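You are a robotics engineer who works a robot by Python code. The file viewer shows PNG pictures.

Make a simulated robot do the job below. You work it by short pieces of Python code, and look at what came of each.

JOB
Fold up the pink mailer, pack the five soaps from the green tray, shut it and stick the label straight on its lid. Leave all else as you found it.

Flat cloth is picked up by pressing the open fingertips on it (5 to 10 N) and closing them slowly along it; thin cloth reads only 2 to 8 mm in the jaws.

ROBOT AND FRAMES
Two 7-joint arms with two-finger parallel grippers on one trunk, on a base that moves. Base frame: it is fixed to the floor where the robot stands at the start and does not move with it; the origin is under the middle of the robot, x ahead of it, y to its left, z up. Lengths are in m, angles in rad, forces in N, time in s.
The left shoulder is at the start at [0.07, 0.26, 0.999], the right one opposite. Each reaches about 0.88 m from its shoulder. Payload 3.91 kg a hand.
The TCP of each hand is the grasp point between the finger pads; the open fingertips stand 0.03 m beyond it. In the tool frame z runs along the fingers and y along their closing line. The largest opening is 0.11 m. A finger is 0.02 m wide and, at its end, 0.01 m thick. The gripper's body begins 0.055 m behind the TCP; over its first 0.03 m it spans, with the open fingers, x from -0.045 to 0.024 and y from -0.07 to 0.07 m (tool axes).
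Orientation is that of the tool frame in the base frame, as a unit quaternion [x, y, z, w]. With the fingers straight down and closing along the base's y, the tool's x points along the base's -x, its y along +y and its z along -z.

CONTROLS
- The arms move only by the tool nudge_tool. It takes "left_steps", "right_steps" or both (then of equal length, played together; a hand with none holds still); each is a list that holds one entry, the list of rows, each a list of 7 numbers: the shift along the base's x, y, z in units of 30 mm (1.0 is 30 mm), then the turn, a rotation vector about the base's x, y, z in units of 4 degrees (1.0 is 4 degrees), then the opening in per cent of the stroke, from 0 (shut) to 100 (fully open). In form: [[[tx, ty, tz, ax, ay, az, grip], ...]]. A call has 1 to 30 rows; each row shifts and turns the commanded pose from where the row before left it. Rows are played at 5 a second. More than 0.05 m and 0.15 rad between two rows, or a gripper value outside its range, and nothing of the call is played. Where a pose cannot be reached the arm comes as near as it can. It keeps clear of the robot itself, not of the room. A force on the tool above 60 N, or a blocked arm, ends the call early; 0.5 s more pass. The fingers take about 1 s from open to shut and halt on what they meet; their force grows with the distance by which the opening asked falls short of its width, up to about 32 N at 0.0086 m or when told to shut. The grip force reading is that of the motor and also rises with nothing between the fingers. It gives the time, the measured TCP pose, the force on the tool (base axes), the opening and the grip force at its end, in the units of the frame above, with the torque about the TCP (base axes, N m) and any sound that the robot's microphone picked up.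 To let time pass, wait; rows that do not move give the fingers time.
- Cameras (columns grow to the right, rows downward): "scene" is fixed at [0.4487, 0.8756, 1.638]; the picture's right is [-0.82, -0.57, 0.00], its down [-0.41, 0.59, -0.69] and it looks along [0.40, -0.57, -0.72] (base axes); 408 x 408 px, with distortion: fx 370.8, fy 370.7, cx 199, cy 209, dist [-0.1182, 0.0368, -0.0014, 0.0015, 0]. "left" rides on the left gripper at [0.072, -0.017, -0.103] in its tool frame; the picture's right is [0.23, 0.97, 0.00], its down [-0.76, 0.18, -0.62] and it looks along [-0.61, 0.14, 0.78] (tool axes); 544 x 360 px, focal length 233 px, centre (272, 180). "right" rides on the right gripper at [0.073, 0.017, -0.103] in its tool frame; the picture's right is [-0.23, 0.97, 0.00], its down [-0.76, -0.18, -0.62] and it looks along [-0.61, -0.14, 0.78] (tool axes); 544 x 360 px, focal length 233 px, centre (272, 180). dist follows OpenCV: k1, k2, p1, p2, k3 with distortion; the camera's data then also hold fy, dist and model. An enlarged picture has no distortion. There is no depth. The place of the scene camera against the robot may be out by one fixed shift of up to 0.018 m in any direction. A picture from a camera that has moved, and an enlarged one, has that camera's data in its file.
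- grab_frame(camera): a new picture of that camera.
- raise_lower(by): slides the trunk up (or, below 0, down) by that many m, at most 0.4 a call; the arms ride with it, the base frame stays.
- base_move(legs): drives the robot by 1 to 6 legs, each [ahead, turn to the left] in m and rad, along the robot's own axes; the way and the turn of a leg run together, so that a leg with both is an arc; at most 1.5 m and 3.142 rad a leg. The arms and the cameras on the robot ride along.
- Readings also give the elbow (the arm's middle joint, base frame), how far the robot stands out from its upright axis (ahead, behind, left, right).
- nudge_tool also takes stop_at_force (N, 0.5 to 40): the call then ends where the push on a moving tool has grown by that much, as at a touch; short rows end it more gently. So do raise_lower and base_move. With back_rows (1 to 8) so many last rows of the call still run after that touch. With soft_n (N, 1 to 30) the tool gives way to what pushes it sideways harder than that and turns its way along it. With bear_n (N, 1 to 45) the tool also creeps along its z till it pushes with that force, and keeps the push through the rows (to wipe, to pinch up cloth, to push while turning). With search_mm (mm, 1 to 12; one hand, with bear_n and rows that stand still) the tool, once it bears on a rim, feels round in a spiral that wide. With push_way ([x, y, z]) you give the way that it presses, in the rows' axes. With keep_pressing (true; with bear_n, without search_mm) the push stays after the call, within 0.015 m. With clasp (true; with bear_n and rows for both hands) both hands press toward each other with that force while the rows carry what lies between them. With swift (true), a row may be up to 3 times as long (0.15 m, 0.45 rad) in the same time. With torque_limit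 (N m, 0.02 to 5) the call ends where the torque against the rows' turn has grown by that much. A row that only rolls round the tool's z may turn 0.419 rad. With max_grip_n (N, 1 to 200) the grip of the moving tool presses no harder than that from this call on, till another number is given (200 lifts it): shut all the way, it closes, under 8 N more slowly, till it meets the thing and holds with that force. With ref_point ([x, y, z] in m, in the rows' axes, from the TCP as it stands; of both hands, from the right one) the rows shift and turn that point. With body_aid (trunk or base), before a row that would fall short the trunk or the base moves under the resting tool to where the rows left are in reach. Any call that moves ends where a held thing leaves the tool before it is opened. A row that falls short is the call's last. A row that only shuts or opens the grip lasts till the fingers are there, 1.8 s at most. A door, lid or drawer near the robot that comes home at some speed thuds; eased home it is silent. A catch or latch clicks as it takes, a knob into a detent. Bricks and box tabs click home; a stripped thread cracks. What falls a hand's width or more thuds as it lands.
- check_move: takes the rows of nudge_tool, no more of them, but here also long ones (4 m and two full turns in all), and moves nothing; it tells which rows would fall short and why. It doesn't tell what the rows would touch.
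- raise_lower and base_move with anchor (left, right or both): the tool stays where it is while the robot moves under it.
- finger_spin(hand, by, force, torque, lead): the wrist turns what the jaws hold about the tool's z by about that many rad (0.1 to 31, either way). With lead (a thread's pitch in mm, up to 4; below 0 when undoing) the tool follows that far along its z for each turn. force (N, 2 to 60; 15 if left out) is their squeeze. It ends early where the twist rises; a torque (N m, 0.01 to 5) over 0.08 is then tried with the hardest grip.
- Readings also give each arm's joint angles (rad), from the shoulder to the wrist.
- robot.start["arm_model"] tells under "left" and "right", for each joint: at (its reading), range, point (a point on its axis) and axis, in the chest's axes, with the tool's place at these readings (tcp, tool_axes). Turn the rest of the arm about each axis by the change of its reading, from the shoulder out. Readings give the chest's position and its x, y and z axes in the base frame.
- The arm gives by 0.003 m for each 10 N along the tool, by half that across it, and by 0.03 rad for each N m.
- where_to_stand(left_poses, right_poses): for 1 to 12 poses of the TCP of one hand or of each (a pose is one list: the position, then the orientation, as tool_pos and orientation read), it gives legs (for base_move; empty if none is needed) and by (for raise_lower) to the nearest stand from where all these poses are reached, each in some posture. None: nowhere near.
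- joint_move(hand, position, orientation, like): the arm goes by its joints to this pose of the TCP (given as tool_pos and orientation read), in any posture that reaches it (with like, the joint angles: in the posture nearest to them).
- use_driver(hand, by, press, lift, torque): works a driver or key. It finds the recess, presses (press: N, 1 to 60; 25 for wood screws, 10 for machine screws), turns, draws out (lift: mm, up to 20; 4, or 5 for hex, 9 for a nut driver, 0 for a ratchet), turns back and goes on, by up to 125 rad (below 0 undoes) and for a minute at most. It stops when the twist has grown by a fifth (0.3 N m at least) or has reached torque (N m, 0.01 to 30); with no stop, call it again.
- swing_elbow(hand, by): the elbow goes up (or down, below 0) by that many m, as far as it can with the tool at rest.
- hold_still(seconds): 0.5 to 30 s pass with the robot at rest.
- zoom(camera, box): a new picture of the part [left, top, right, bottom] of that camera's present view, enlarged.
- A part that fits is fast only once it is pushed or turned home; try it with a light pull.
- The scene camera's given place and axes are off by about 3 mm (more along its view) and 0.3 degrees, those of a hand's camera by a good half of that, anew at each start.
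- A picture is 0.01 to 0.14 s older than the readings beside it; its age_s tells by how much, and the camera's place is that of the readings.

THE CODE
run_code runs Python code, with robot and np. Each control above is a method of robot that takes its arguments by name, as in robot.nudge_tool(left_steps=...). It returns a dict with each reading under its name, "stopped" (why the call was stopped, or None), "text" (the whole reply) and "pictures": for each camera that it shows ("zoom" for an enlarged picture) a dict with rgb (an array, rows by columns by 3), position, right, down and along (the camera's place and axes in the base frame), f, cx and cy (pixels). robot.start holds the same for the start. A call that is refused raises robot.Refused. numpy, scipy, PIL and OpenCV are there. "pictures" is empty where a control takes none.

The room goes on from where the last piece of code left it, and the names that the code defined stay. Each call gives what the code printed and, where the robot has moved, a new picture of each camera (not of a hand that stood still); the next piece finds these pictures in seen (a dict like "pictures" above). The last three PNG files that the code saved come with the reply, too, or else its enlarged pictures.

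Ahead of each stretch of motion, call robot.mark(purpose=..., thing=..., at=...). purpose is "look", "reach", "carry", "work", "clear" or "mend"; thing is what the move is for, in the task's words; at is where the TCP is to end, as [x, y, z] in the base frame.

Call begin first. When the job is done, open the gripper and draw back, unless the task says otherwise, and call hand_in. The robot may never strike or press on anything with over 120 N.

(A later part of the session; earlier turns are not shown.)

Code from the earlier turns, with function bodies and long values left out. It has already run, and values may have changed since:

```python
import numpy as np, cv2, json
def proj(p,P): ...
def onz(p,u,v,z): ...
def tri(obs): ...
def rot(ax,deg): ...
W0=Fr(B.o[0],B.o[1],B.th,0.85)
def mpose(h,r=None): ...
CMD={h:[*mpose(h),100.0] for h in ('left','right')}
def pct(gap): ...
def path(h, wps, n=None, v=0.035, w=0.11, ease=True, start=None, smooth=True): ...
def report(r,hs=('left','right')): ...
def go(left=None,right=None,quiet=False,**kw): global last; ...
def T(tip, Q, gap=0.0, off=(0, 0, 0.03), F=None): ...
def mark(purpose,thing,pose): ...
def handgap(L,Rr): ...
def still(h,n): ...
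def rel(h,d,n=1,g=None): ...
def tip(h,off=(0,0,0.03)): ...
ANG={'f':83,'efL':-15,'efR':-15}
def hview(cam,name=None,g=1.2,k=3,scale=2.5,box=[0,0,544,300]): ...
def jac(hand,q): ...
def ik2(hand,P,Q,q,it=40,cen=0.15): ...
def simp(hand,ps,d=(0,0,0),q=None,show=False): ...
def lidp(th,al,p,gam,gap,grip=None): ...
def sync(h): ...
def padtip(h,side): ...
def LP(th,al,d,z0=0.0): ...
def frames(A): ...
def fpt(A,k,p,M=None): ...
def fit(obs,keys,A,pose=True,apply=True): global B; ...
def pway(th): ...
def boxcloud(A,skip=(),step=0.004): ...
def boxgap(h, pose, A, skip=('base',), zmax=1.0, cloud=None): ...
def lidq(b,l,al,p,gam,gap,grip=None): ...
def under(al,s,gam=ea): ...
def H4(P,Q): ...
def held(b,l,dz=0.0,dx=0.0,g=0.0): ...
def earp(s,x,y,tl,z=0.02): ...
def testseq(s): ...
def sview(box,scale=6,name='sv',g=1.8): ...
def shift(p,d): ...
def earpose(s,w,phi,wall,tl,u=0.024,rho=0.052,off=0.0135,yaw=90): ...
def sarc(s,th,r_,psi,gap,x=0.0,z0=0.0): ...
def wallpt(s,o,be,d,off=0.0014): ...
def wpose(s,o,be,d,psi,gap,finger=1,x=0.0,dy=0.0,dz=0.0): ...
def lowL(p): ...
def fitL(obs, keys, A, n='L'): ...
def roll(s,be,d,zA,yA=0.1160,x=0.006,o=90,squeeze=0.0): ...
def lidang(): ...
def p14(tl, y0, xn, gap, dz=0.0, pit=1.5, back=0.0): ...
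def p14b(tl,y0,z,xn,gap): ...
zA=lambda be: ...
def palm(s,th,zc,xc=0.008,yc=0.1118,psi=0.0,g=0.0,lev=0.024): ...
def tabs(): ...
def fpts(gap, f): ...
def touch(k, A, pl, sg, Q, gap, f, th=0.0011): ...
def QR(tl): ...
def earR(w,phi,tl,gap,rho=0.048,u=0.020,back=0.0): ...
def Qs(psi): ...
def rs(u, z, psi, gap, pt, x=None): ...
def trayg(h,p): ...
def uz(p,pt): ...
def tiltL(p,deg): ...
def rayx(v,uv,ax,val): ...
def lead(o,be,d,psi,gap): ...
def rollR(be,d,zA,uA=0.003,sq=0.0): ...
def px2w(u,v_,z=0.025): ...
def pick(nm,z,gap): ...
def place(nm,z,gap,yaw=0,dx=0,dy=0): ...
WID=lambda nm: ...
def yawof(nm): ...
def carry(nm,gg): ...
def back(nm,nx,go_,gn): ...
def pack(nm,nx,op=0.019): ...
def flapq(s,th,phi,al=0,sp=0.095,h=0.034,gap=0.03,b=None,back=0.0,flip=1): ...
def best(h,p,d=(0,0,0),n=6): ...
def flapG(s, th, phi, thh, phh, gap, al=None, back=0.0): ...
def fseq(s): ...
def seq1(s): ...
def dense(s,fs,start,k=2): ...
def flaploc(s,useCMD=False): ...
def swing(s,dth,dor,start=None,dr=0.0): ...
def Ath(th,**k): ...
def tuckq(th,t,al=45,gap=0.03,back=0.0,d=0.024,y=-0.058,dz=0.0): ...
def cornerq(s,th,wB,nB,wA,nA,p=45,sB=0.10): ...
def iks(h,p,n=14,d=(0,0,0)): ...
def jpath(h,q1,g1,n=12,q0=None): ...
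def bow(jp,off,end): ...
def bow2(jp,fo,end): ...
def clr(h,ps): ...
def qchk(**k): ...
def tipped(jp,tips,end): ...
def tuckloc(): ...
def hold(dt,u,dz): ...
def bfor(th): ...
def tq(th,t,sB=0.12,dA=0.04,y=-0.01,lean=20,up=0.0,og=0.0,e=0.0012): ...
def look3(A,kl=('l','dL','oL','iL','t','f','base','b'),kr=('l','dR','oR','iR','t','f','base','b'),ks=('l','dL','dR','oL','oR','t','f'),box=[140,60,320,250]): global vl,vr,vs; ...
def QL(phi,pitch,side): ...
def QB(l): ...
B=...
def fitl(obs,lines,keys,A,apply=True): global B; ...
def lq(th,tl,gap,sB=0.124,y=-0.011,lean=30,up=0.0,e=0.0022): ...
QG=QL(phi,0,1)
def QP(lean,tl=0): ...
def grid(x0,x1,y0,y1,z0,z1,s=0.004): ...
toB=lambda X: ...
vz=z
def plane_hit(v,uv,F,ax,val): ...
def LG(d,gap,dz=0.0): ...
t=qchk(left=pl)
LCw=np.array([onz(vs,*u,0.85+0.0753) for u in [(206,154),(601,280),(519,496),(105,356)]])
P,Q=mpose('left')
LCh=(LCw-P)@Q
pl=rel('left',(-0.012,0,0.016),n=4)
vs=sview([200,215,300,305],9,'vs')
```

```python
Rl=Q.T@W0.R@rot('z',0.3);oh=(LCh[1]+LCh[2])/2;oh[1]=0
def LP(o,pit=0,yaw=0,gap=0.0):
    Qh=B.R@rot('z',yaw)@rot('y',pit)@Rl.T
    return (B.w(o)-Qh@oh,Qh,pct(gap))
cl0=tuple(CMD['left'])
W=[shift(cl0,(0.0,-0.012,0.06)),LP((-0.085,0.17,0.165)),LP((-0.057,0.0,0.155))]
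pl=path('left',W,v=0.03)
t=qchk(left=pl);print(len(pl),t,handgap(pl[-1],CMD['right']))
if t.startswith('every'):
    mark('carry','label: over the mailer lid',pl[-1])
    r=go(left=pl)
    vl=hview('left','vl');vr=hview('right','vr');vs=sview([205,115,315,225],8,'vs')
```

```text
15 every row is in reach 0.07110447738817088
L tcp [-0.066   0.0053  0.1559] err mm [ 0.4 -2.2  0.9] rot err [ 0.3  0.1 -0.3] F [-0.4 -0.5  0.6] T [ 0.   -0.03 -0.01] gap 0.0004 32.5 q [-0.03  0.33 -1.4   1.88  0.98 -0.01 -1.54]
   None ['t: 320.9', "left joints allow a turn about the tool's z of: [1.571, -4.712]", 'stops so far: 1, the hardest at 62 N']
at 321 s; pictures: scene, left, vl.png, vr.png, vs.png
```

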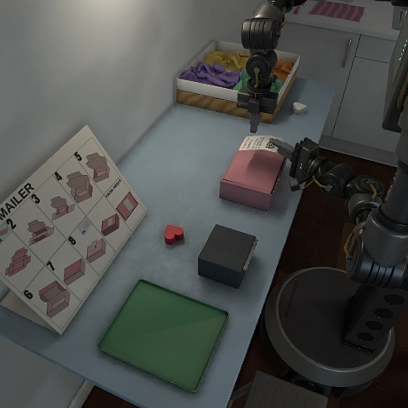

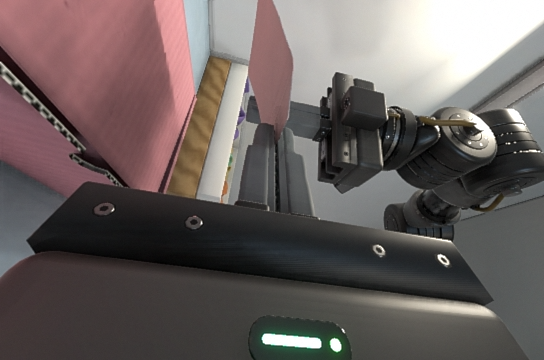

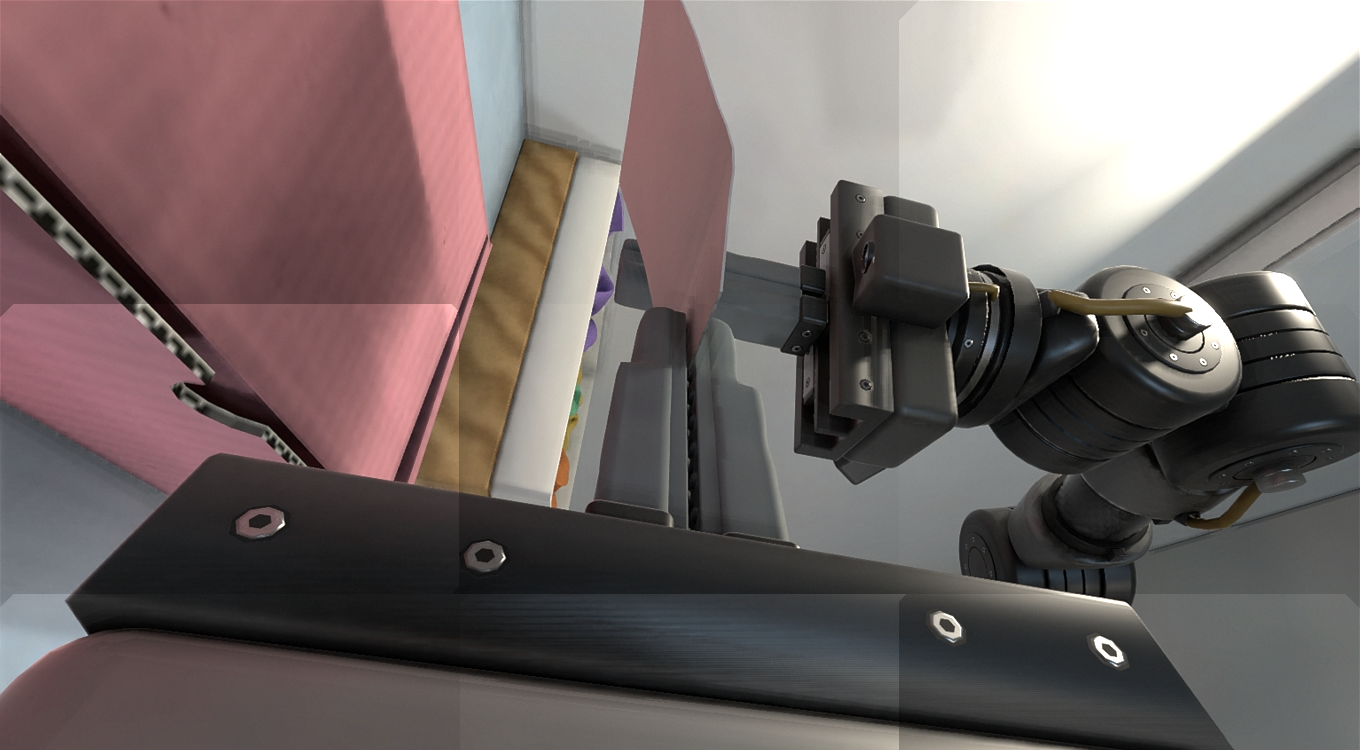

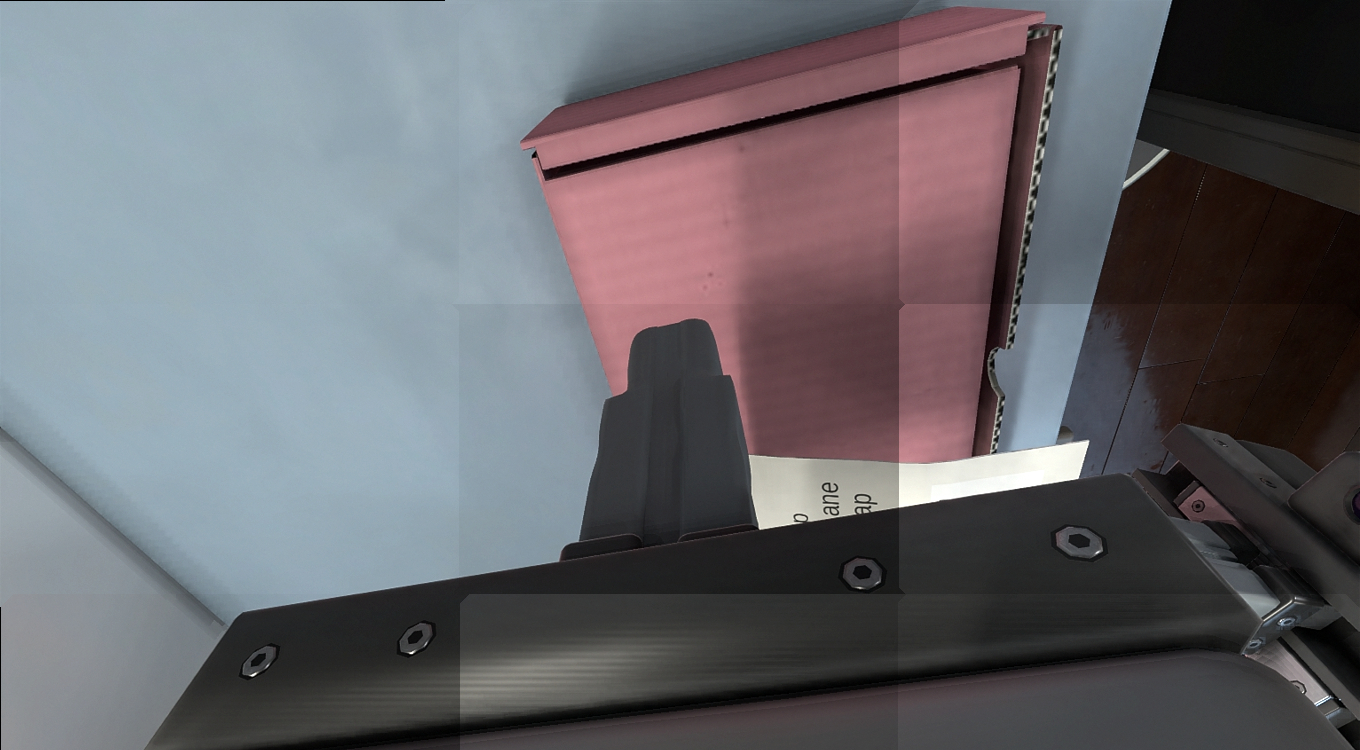

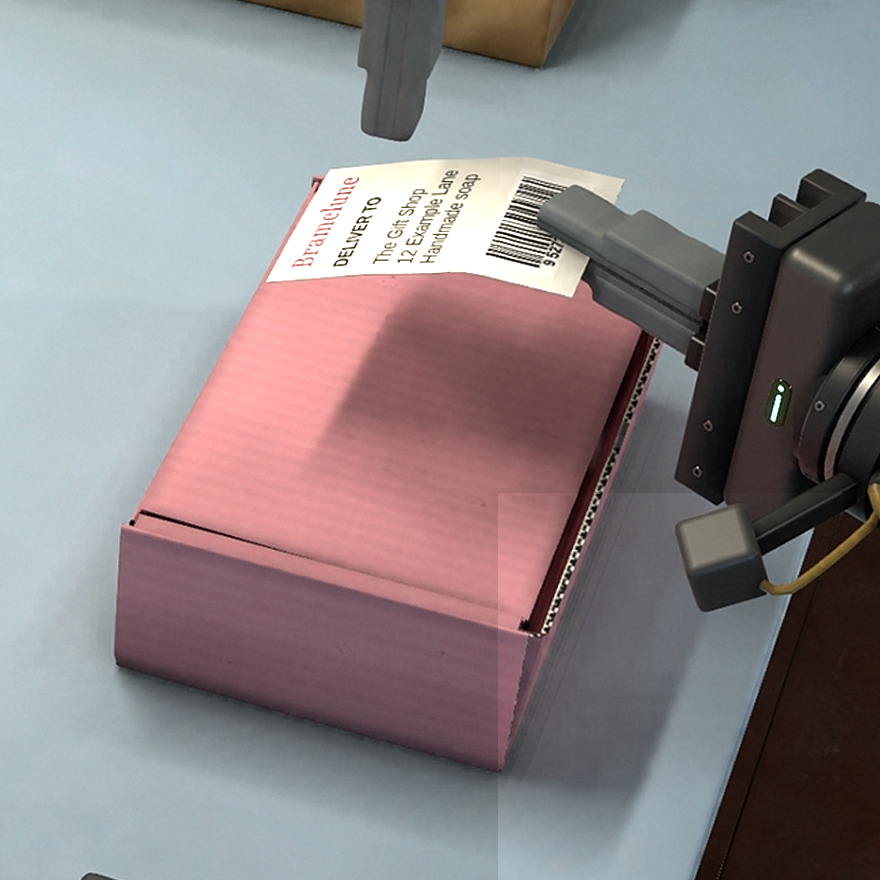

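```python
res={}
for k,ob in dict(farR=[(vl,621,172),(vs,329,168)],nearL=[(vl,721,293),(vs,572,297)],nearR=[(vr,1088,440),(vs,627,178)],bendL=[(vl,733,148),(vs,465,272)],bendR=[(vr,930,463),(vs,536,157)]).items():
    X,e=tri(ob);res[k]=B.l(X);print(k,res[k].round(4),e)
print('farL',B.l(onz(vs,267,282,0.85+res['farR'][2])).round(4))
P,Q=mpose('left');print('expected',B.l(P+LCh@Q.T).round(4))
zz=0.85+0.1559
print([B.l(onz(vs,*u,zz)).round(4) for u in[(572,297),(627,178),(465,272),(536,157)]])
# lid edges in the same picture
print([B.l(onz(vs,*u,0.85+0.072)).round(4) for u in[(121,526),(527,636)]],[B.l(onz(vs,*u,0.85)).round(4) for u in[(115,664),(503,771)]],[B.l(onz(vs,*u,0.85+0.0695)).round(4) for u in[(143,507),(262,288),(524,615),(640,325)]])
print([B.l(onz(vr,*u,0.85+0.069)).round(4) for u in[(545,180),(1019,67),(972,455),(618,393)]])
```

```text
farR [ 0.0516 -0.0341  0.1322] [array([1.7, 3.1]), array([-2. ,  2.6])]
nearL [-0.0575  0.0388  0.157 ] [array([-1. , -2.8]), array([ 1.4, -0.6])]
nearR [-0.0584 -0.0374  0.1564] [array([-0.9,  0.1]), array([0.6, 0.1])]
bendL [-0.0195  0.0387  0.1568] [array([-1.1, -2.7]), array([ 1.2, -0.9])]
bendR [-0.023  -0.0374  0.1559] [array([ 6.5, -1.5]), array([-4.3,  0.4])]
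farL [0.051  0.0397 0.1322]
expected [[ 0.0565 -0.0407  0.155 ]
 [-0.057  -0.0401  0.1552]
 [-0.0564  0.0355  0.1556]
 [ 0.0572  0.035   0.1553]]
[array([-0.057 ,  0.0379,  0.1559]), array([-0.0581, -0.0379,  0.1559]), array([-0.0191,  0.0383,  0.1559]), array([-0.0244, -0.038 ,  0.1559])]
[array([0.0752, 0.119 , 0.072 ]), array([-0.0745,  0.1188,  0.072 ])] [array([0.0753, 0.1166, 0.    ]), array([-0.0748,  0.1148,  0.    ])] [array([0.0722, 0.1037, 0.0695]), array([ 0.073 , -0.036 ,  0.0695]), array([-0.0705,  0.1062,  0.0695]), array([-0.07  , -0.0698,  0.0695])]
[array([ 0.0737, -0.1035,  0.069 ]), array([-0.0706, -0.1048,  0.069 ]), array([-0.0722,  0.0423,  0.069 ]), array([ 0.0723, -0.0206,  0.069 ])]
at 321 s; pictures: none, as the robot has not moved
```

```python
pl=path('left',[LP((-0.053,-0.014,0.122),0,0.2),LP((-0.0505,-0.020,0.101),0,0.2)],n=7)
pe=path('left',[LP((-0.0505,-0.020,0.094),0,0.2),LP((-0.0535,-0.020,0.0855),8,0.2)],n=6,start=pl[-1])
cloud=boxcloud(ANG,('base',))
print([boxgap('left',p,ANG,cloud=cloud) for p in pe])
t=qchk(left=pl+pe);print(t)
if t.startswith('every'):
    mark('carry','label: lay it on the lid',pe[-1])
    r=go(left=pl)
    vl=hview('left','vl');vr=hview('right','vr');vs=sview([205,115,315,225],8,'vs')
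```

```text
[(12, 5), (9, 5), (7, 5), (6, 5), (5, 5), (5, 5)]
every row is in reach
L tcp [-0.0588 -0.015   0.1014] err mm [ 1.1 -2.4  0.4] rot err [ 0.3  0.  -0.6] F [-0.2  0.3 -0.4] T [-0.01  0.03  0.  ] gap 0.0004 32.4 q [-0.03  0.24 -1.37  1.61  0.95  0.1  -1.4 ]
   None ['t: 322.7', "left joints allow a turn about the tool's z of: [1.745, -4.887]", 'stops so far: 1, the hardest at 62 N']
at 323 s; pictures: scene, left, vl.png, vr.png, vs.png
```

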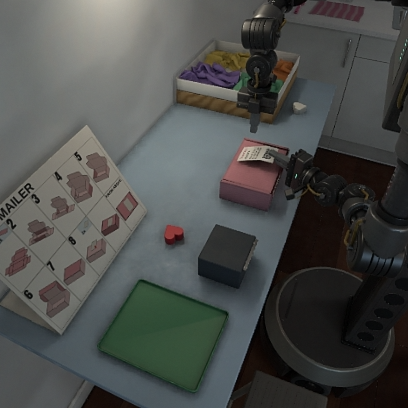

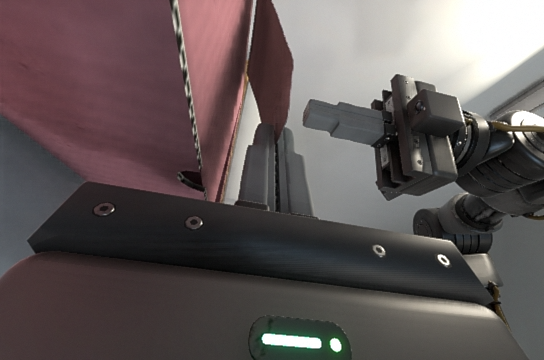

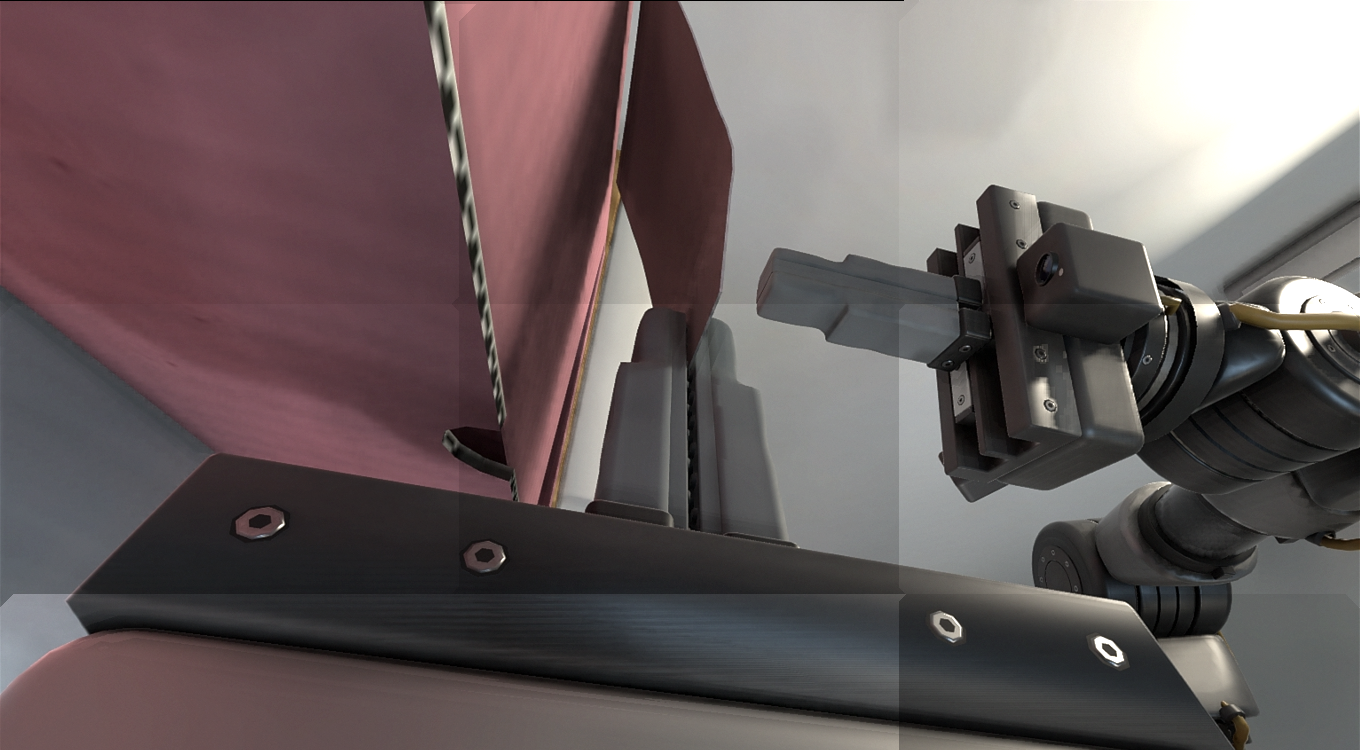

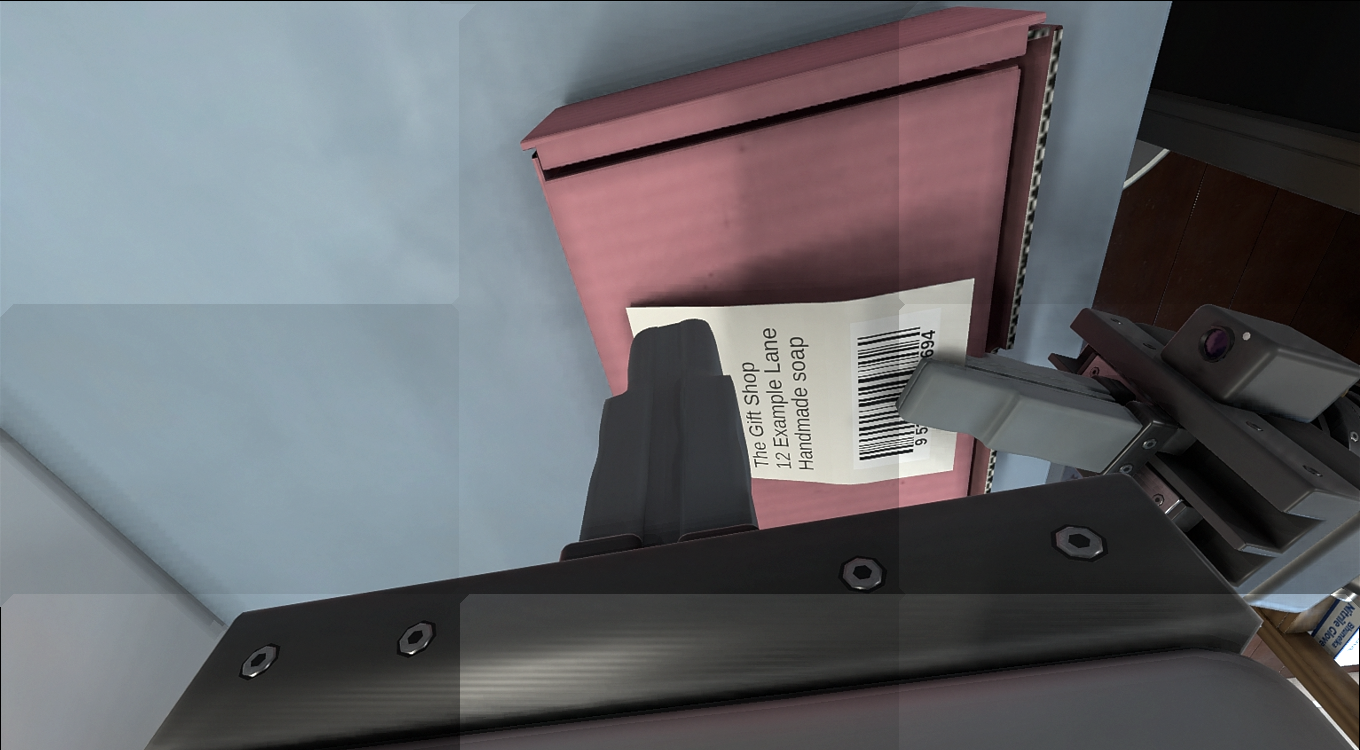

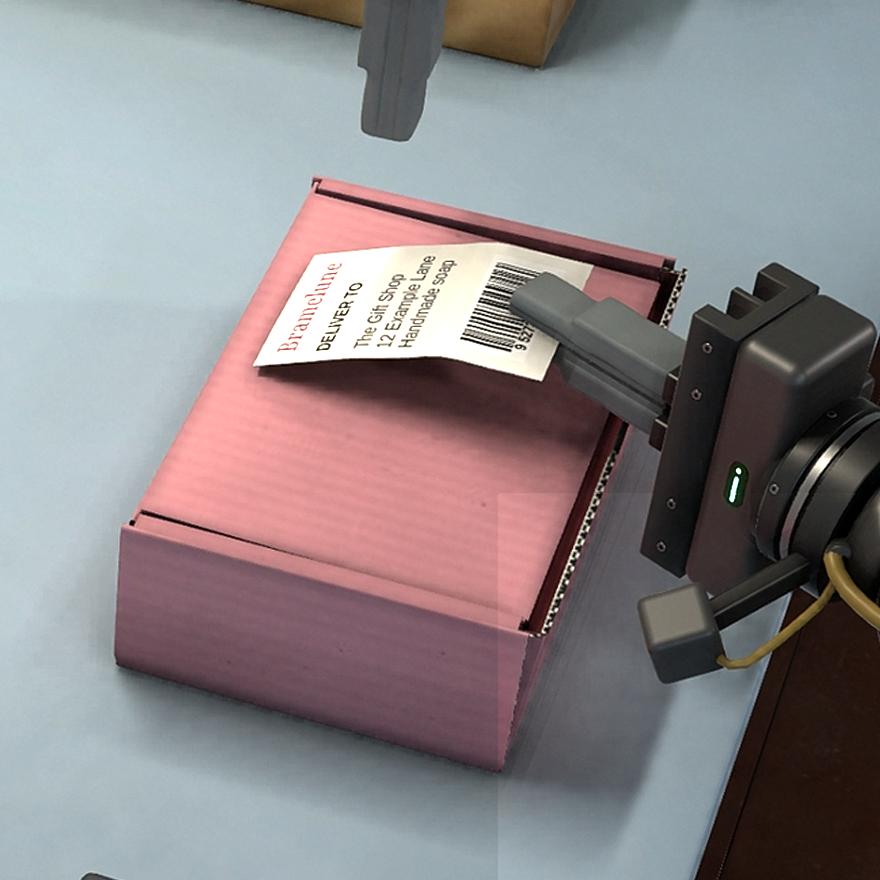

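```python
for k,ob in dict(farR=[(vl,617,177),(vs,315,254),(vr,626,307)],farR2=[(vs,315,254),(vr,626,307)],nearL=[(vl,721,293),(vs,541,381),(vr,953,470)],nearL2=[(vs,541,381),(vr,953,470)],nearR=[(vr,974,278),(vs,593,265)],lidBR=[(vr,545,180),(vs,315,193)],lidFR=[(vr,1019,67),(vs,660,283)]).items():
    X,e=tri(ob);res[k]=B.l(X);print(k,res[k].round(4),e)
print('farL',B.l(onz(vs,253,366,0.85+res['farR2'][2])).round(4))
```

```text
farR [ 0.0592 -0.0574  0.0745] [array([-1. ,  5.5]), array([-2. ,  1.5]), array([-1. ,  3.2])]
farR2 [ 0.0587 -0.0585  0.0745] [array([0.2, 0.3]), array([-0.3,  0. ])]
nearL [-0.0496  0.0183  0.1016] [array([0.6, 1. ]), array([1.8, 0.5]), array([-2.3,  0.4])]
nearL2 [-0.0497  0.0183  0.1017] [array([2. , 0.2]), array([-2. ,  0.4])]
nearR [-0.05   -0.0578  0.101 ] [array([-2.1,  0.7]), array([1.6, 0. ])]
lidBR [ 0.0731 -0.1038  0.07  ] [array([ 1.3, -0.5]), array([-1. , -0.2])]
lidFR [-0.0711 -0.1042  0.066 ] [array([-2.4,  1.1]), array([ 1.6, -0.1])]
farL [0.0593 0.0174 0.0745]
at 323 s; pictures: none, as the robot has not moved
```

```python
pe=path('left',[LP((-0.0512,-0.0203,0.096),0,0.8),LP((-0.0545,-0.0203,0.0845),8,0.8)],n=6)
print([boxgap('left',p,ANG,cloud=cloud) for p in pe])
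t=qchk(left=pe);print(t)
if t.startswith('every'):
    mark('carry','label: lay it on the lid',pe[-1])
    r=go(left=pe)
    vl=hview('left','vl');vr=hview('right','vr');vs=sview([205,115,315,225],8,'vs')
```

```text
[(13, 5), (9, 5), (7, 5), (5, 5), (4, 5), (4, 5)]
every row is in reach
L tcp [-0.0613 -0.0143  0.0868] err mm [ 2.5 -1.4  1. ] rot err [-0.   0.1 -0.3] F [-0.8 -0.7  0.2] T [ 0.02 -0.04 -0.01] gap 0.0004 32.3 q [-0.05  0.24 -1.35  1.65  0.92 -0.03 -1.38]
   None ['t: 324.3', "left joints allow a turn about the tool's z of: [1.745, -4.712]", 'stops so far: 1, the hardest at 62 N']
at 324 s; pictures: scene, left, vl.png, vr.png, vs.png
```

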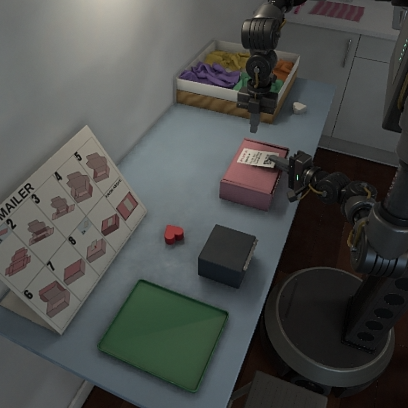

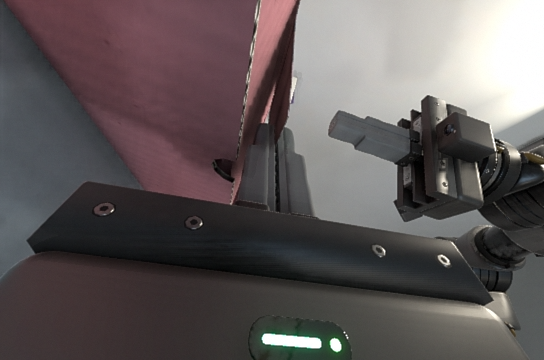

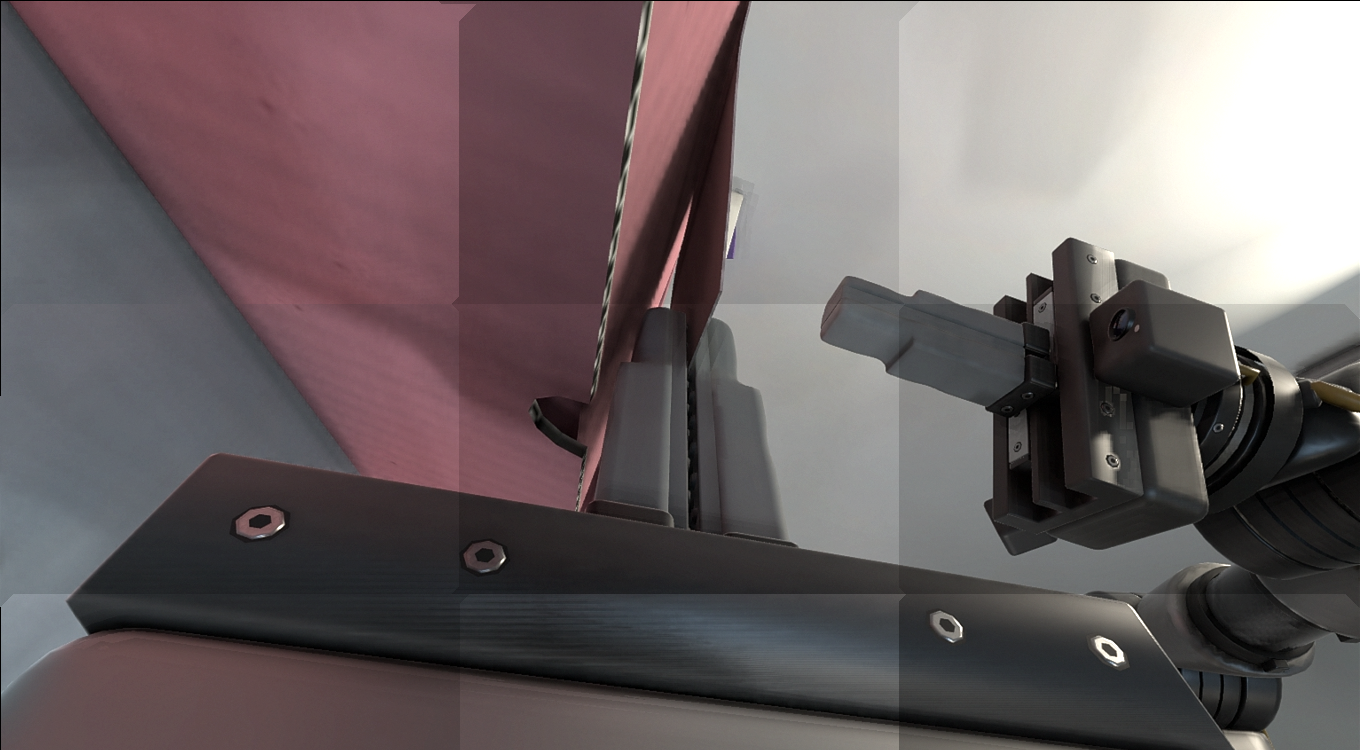

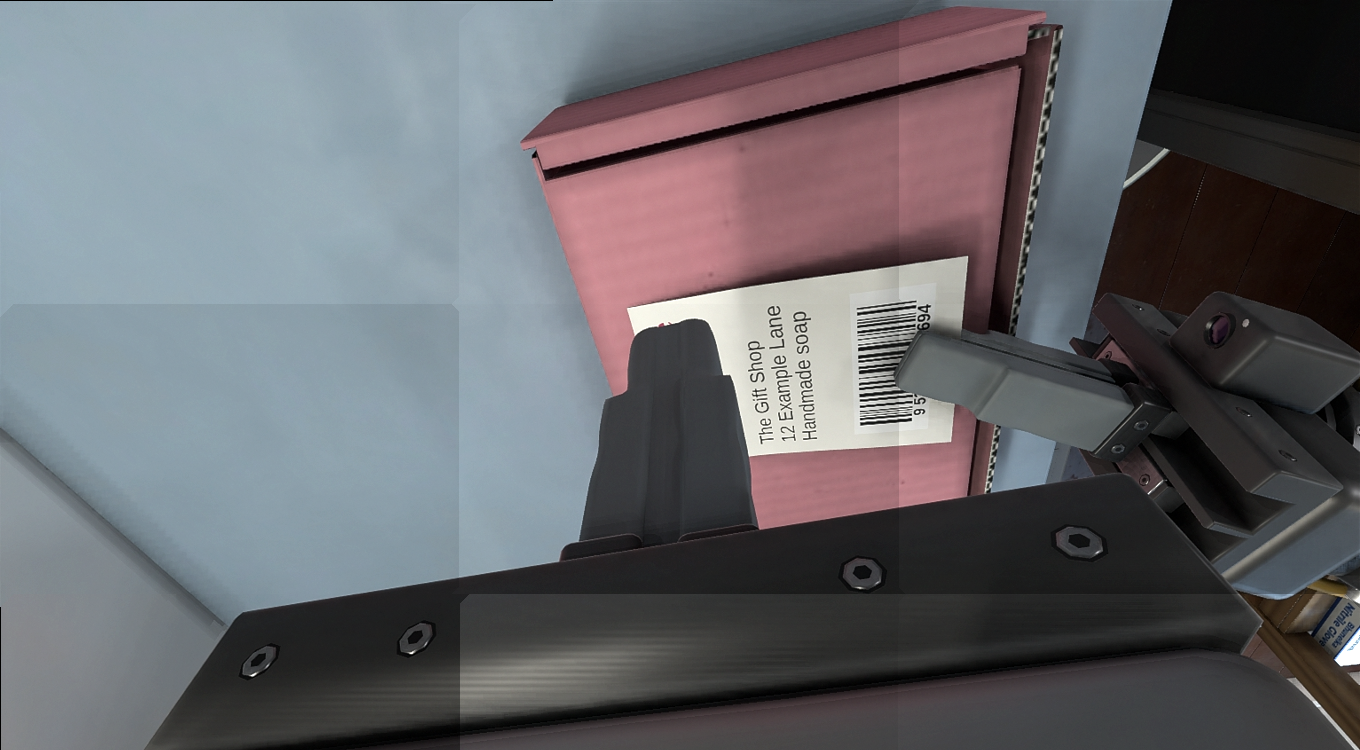

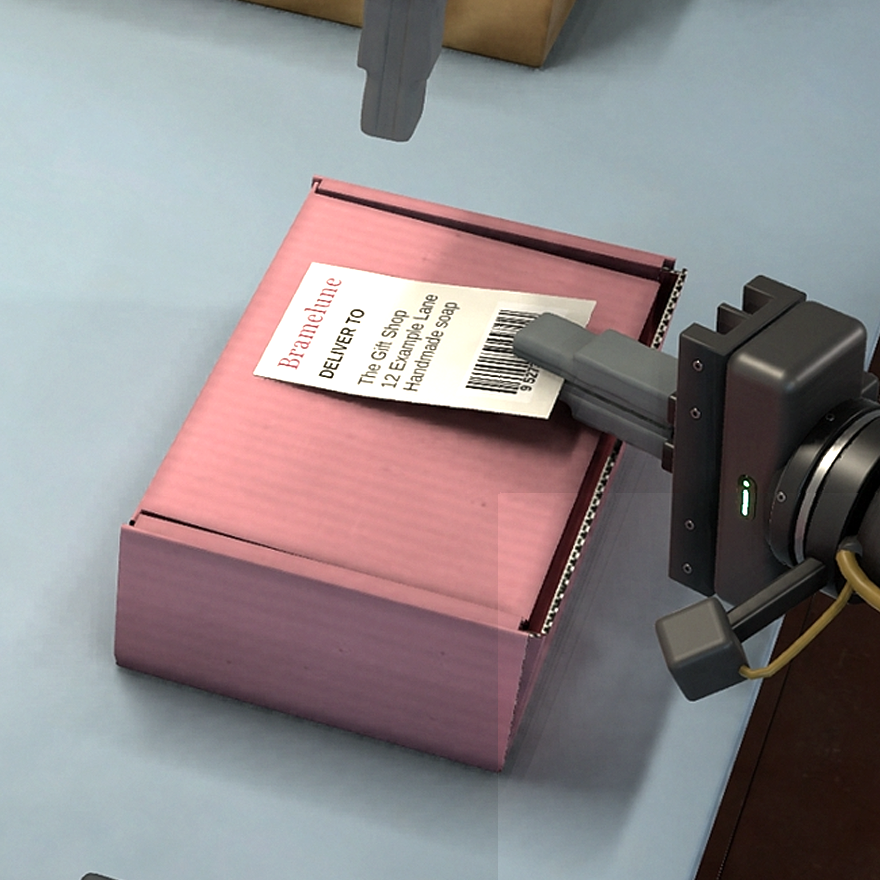

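```python
for k,ob in dict(farR=[(vs,312,262),(vr,627,307)],nearL=[(vs,549,419),(vr,951,442)],nearR=[(vr,968,256),(vs,597,300)]).items():
    X,e=tri(ob);res[k]=B.l(X);print(k,res[k].round(4),e)
print('farL',B.l(onz(vs,253,374,0.85+res['farR'][2])).round(4))
pr=path('right',[T((0.040,-0.028,0.10),QP(0),0.0),T((0.041,-0.020,0.0745),QP(0),0.0)],n=6)
print(handgap(CMD['left'],pr[-1]),qchk(right=pr))
```

```text
farR [ 0.059  -0.0571  0.0714] [array([0.6, 0.5]), array([-0.6,  0.2])]
nearL [-0.0548  0.0184  0.0856] [array([1.4, 0.2]), array([-1.3,  0.3])]
nearR [-0.054  -0.058   0.0854] [array([-2. ,  0.7]), array([1.6, 0. ])]
farL [0.0588 0.0183 0.0714]
0.058610064011007545 every row is in reach
at 324 s; pictures: scene
```

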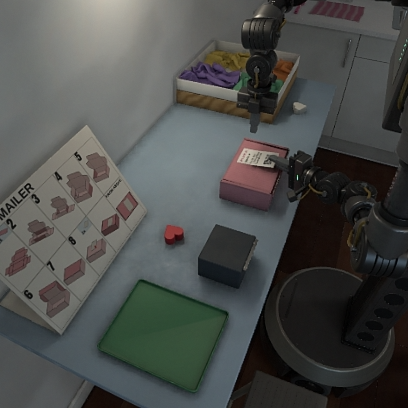

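```python
mark('work','label: press its far end onto the lid',T((0.041,-0.020,0.070),QP(0),0.0))
r=go(right=pr,quiet=True)
r=go(right=still('right',5),bear_n=7,keep_pressing=True);print(tip('right'))
P,Q,g=CMD['left']
up=np.array([0,0,1.])
pl=[(P+up*0.001,Q,pct(0.004)),(P+up*0.002,Q,pct(0.006)),(P+up*0.002,Q,pct(0.006))]
pl+=path('left',[(P+up*0.002-Q[:,2]*0.025,Q,pct(0.006)),(P+up*0.004-Q[:,2]*0.075,Q,pct(0.02))],n=6,start=pl[-1])
t=qchk(left=pl);print(t)
if t.startswith('every') and not r['stopped']:
    mark('clear','label: let go of its near end',pl[-1])
    r=go(left=pl);report(r,['right'])
vl=hview('left','vl');vr=hview('right','vr');vs=sview([205,115,315,225],8,'vs')
```

```text
R tcp [ 0.0405 -0.0197  0.1025] err mm [-0.5  0.3 -2. ] rot err [-0.3  0.   0.1] F [-1.4 -0.8  7.9] T [ 0.04 -0.02 -0.02] gap 0.0 24.5 q [ 1.33 -0.03 -1.94  1.44 -1.19 -0.19  1.45]
   None ['t: 327.2', "right joints allow a turn about the tool's z of: [1.571, -4.712]", 'stops so far: 1, the hardest at 62 N']
[ 0.040494   -0.01990806  0.07250048]
every row is in reach
L tcp [-0.1303  0.0164  0.101 ] err mm [ 1.  -2.1  1.8] rot err [ 0.4  0.2 -0.4] F [-0.8  0.9  0.4] T [-0.02  0.    0.01] gap 0.0193 0.1 q [-0.17  0.34 -1.42  1.8   1.01  0.03 -1.47]
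   None ['t: 330.3', "left joints allow a turn about the tool's z of: [1.571, -4.712]", 'stops so far: 1, the hardest at 62 N']
R tcp [ 0.0404 -0.0196  0.1025] err mm [-0.1  0.1  0. ] rot err [-0.4 -0.   0.1] F [-0.2 -1.6  7.8] T [ 0.05 -0.02  0.01] gap 0.0 24.9 q [ 1.33 -0.03 -1.94  1.44 -1.19 -0.19  1.45]
   None ['t: 330.3', "left joints allow a turn about the tool's z of: [1.571, -4.712]", 'stops so far: 1, the hardest at 62 N']
at 330 s; pictures: scene, right, left, vl.png, vr.png, vs.png
```

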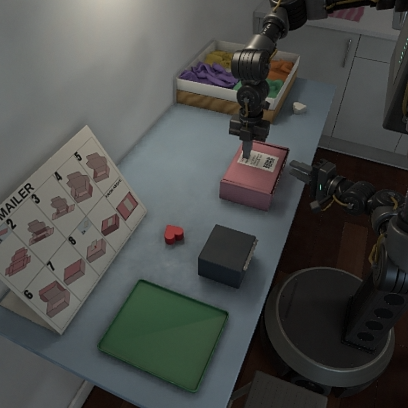

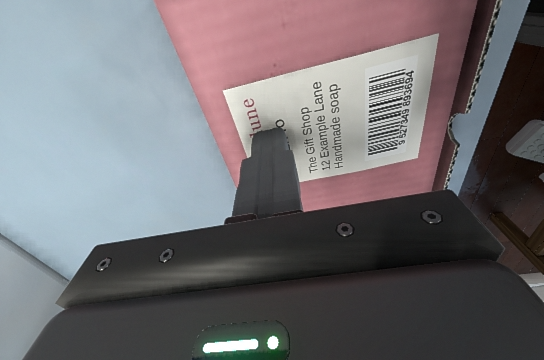

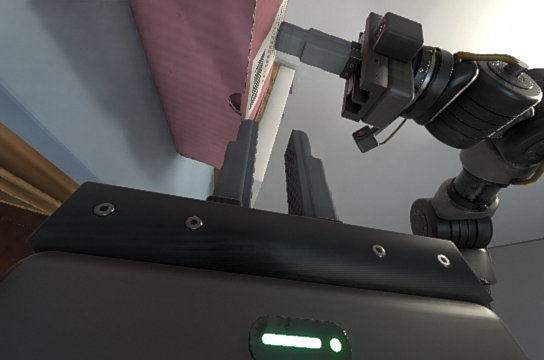

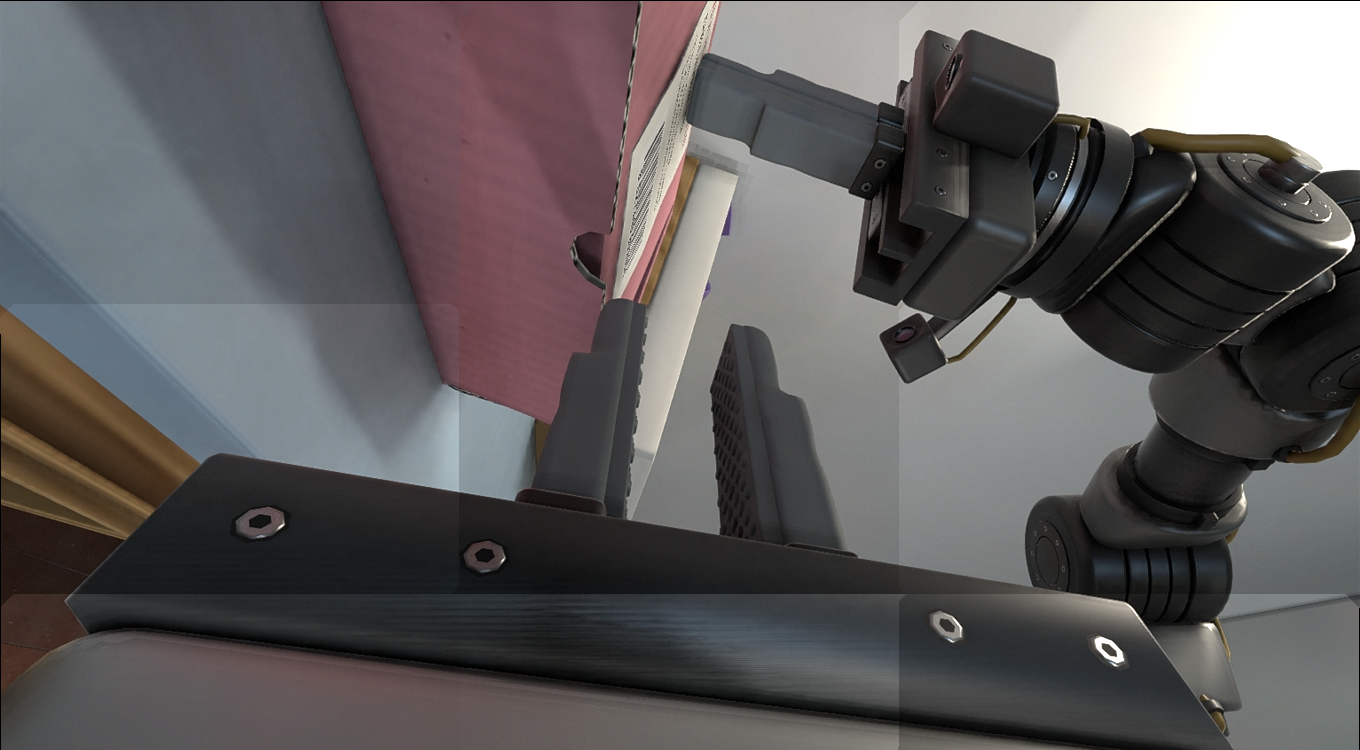

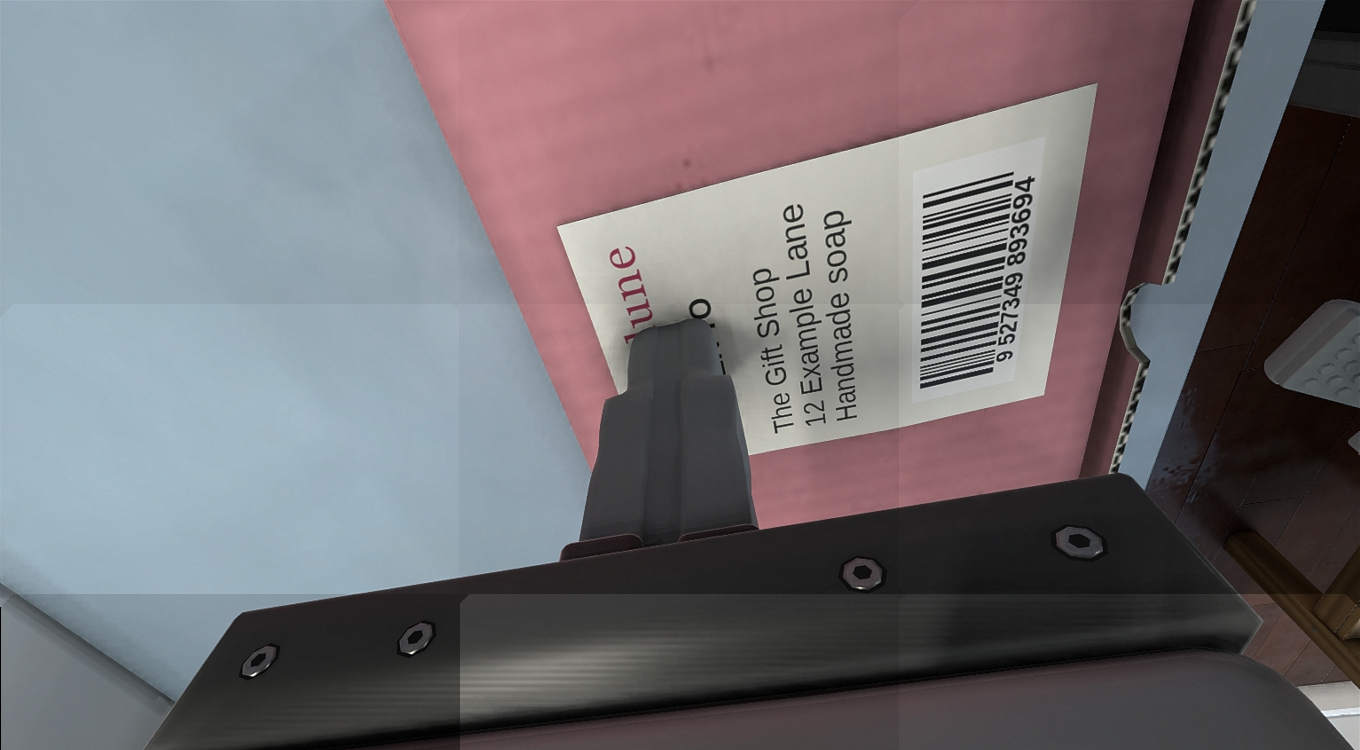

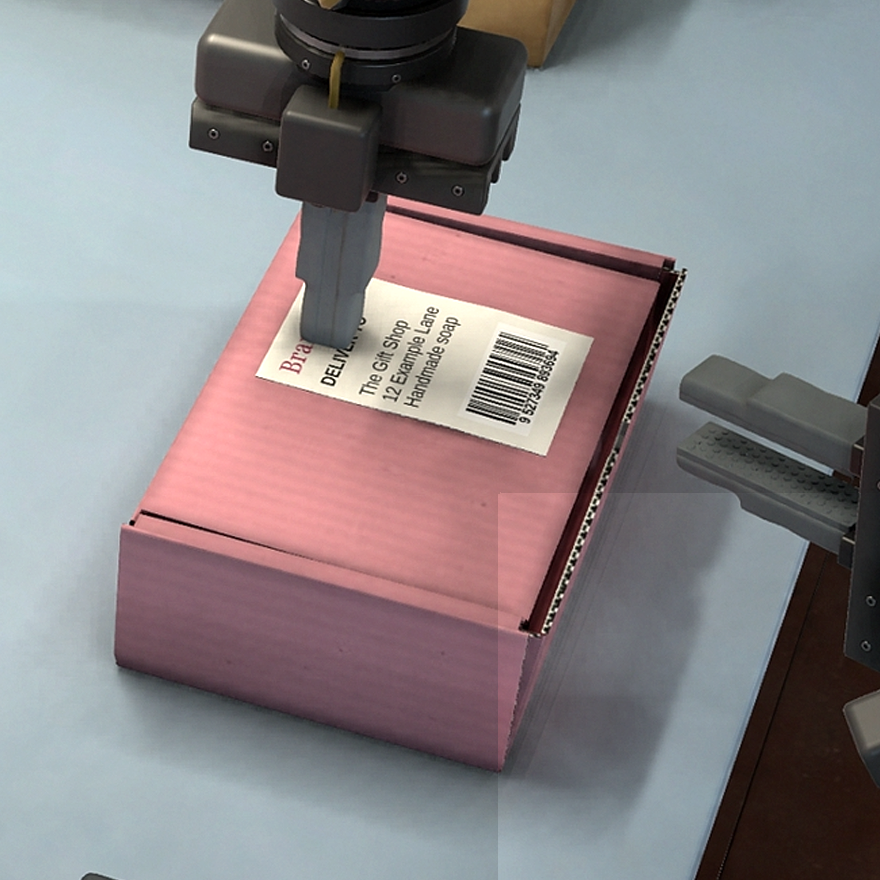

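```python
def hop(dx,dz):
    c=tuple(CMD['right'])
    return [shift(c,d) for d in[(0,0,0.007),(dx*0.25,0,0.012),(dx*0.7,0,0.011),(dx,0,0.006),(dx,0,dz)]]
pr=hop(-0.0385,0.003)
P,Q,g=CMD['left'];Qe=W0.R@QL(-35,15,1)
pl=path('left',[(W0.w([-0.15,0.18,0.19])-0.03*Qe[:,2],Qe,70.)],n=7)
pr=pr+[pr[-1]]*2
t=qchk(left=pl,right=pr);print(t)
if t.startswith('every'):
    mark('work','label: press its middle onto the lid',T((0.002,-0.020,0.071),QP(0),0.0))
    r=go(left=pl,right=pr)
    r=go(right=still('right',5),bear_n=8);print(tip('right'))
    if not r['stopped']:
        pr=hop(-0.039,0.002)
        t=qchk(right=pr);print(t)
        if t.startswith('every'):
            mark('work','label: press its near end onto the lid',T((-0.037,-0.020,0.069),QP(0),0.0))
            r=go(right=pr)
            r=go(right=still('right',5),bear_n=8);print(tip('right'))
vl=hview('left','-');vr=hview('right','vr');vs=sview([205,115,315,225],8,'vs')
```

```text
every row is in reach
L tcp [-0.1469  0.1971  0.198 ] err mm [ 2.2 -0.4  0.2] rot err [ 0.3 -0.  -0. ] F [ 0.6  0.9 -0.3] T [0.03 0.01 0.03] gap 0.0773 0.0 q [-0.16  1.04 -1.45  2.39  0.89 -0.08 -1.43]
R tcp [ 0.0008 -0.0195  0.1   ] err mm [-1.2  0.2 -5.5] rot err [-0.3  0.2 -0. ] F [ 0.  -0.7 -0.3] T [-0.01  0.01 -0.01] gap 0.0 24.9 q [ 1.31 -0.02 -1.93  1.58 -1.23 -0.26  1.58]
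   None ['t: 332.2', "left joints allow a turn about the tool's z of: [1.571, -4.363]", "right joints allow a turn about the tool's z of: [1.396, -4.887]", 'stops so far: 1, the hardest at 62 N']
R tcp [ 0.0014 -0.0191  0.1006] err mm [-0.6  0.6 -4.9] rot err [-0.2  0.1  0.1] F [-0.7 -0.4  8.7] T [ 0.03 -0.03  0.  ] gap 0.0 24.6 q [ 1.3  -0.02 -1.93  1.57 -1.22 -0.27  1.57]
   None ['t: 333.4', "right joints allow a turn about the tool's z of: [1.396, -4.887]", 'stops so far: 1, the hardest at 62 N']
[ 0.00135479 -0.01926616  0.0706003 ]
every row is in reach
R tcp [-0.0383 -0.0195  0.0991] err mm [-0.7 -0.4 -3.5] rot err [-0.4  0.1 -0. ] F [-1.6 -1.2  1.1] T [-0.03  0.05 -0.01] gap 0.0 25.3 q [ 1.31 -0.04 -1.99  1.71 -1.21 -0.3   1.72]
   None ['t: 334.7', "right joints allow a turn about the tool's z of: [1.222, -4.887]", 'stops so far: 1, the hardest at 62 N']
R tcp [-0.0381 -0.0193  0.0989] err mm [-0.5 -0.1 -3.7] rot err [-0.3  0.   0.2] F [-0.5 -2.1  9. ] T [-0.   -0.01 -0.01] gap 0.0 24.8 q [ 1.31 -0.04 -1.99  1.71 -1.21 -0.31  1.72]
   None ['t: 335.9', "right joints allow a turn about the tool's z of: [1.396, -4.887]", 'stops so far: 1, the hardest at 62 N']
[-0.03807799 -0.01945557  0.06890048]
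at 336 s; pictures: scene, right, left, vr.png, vs.png
```

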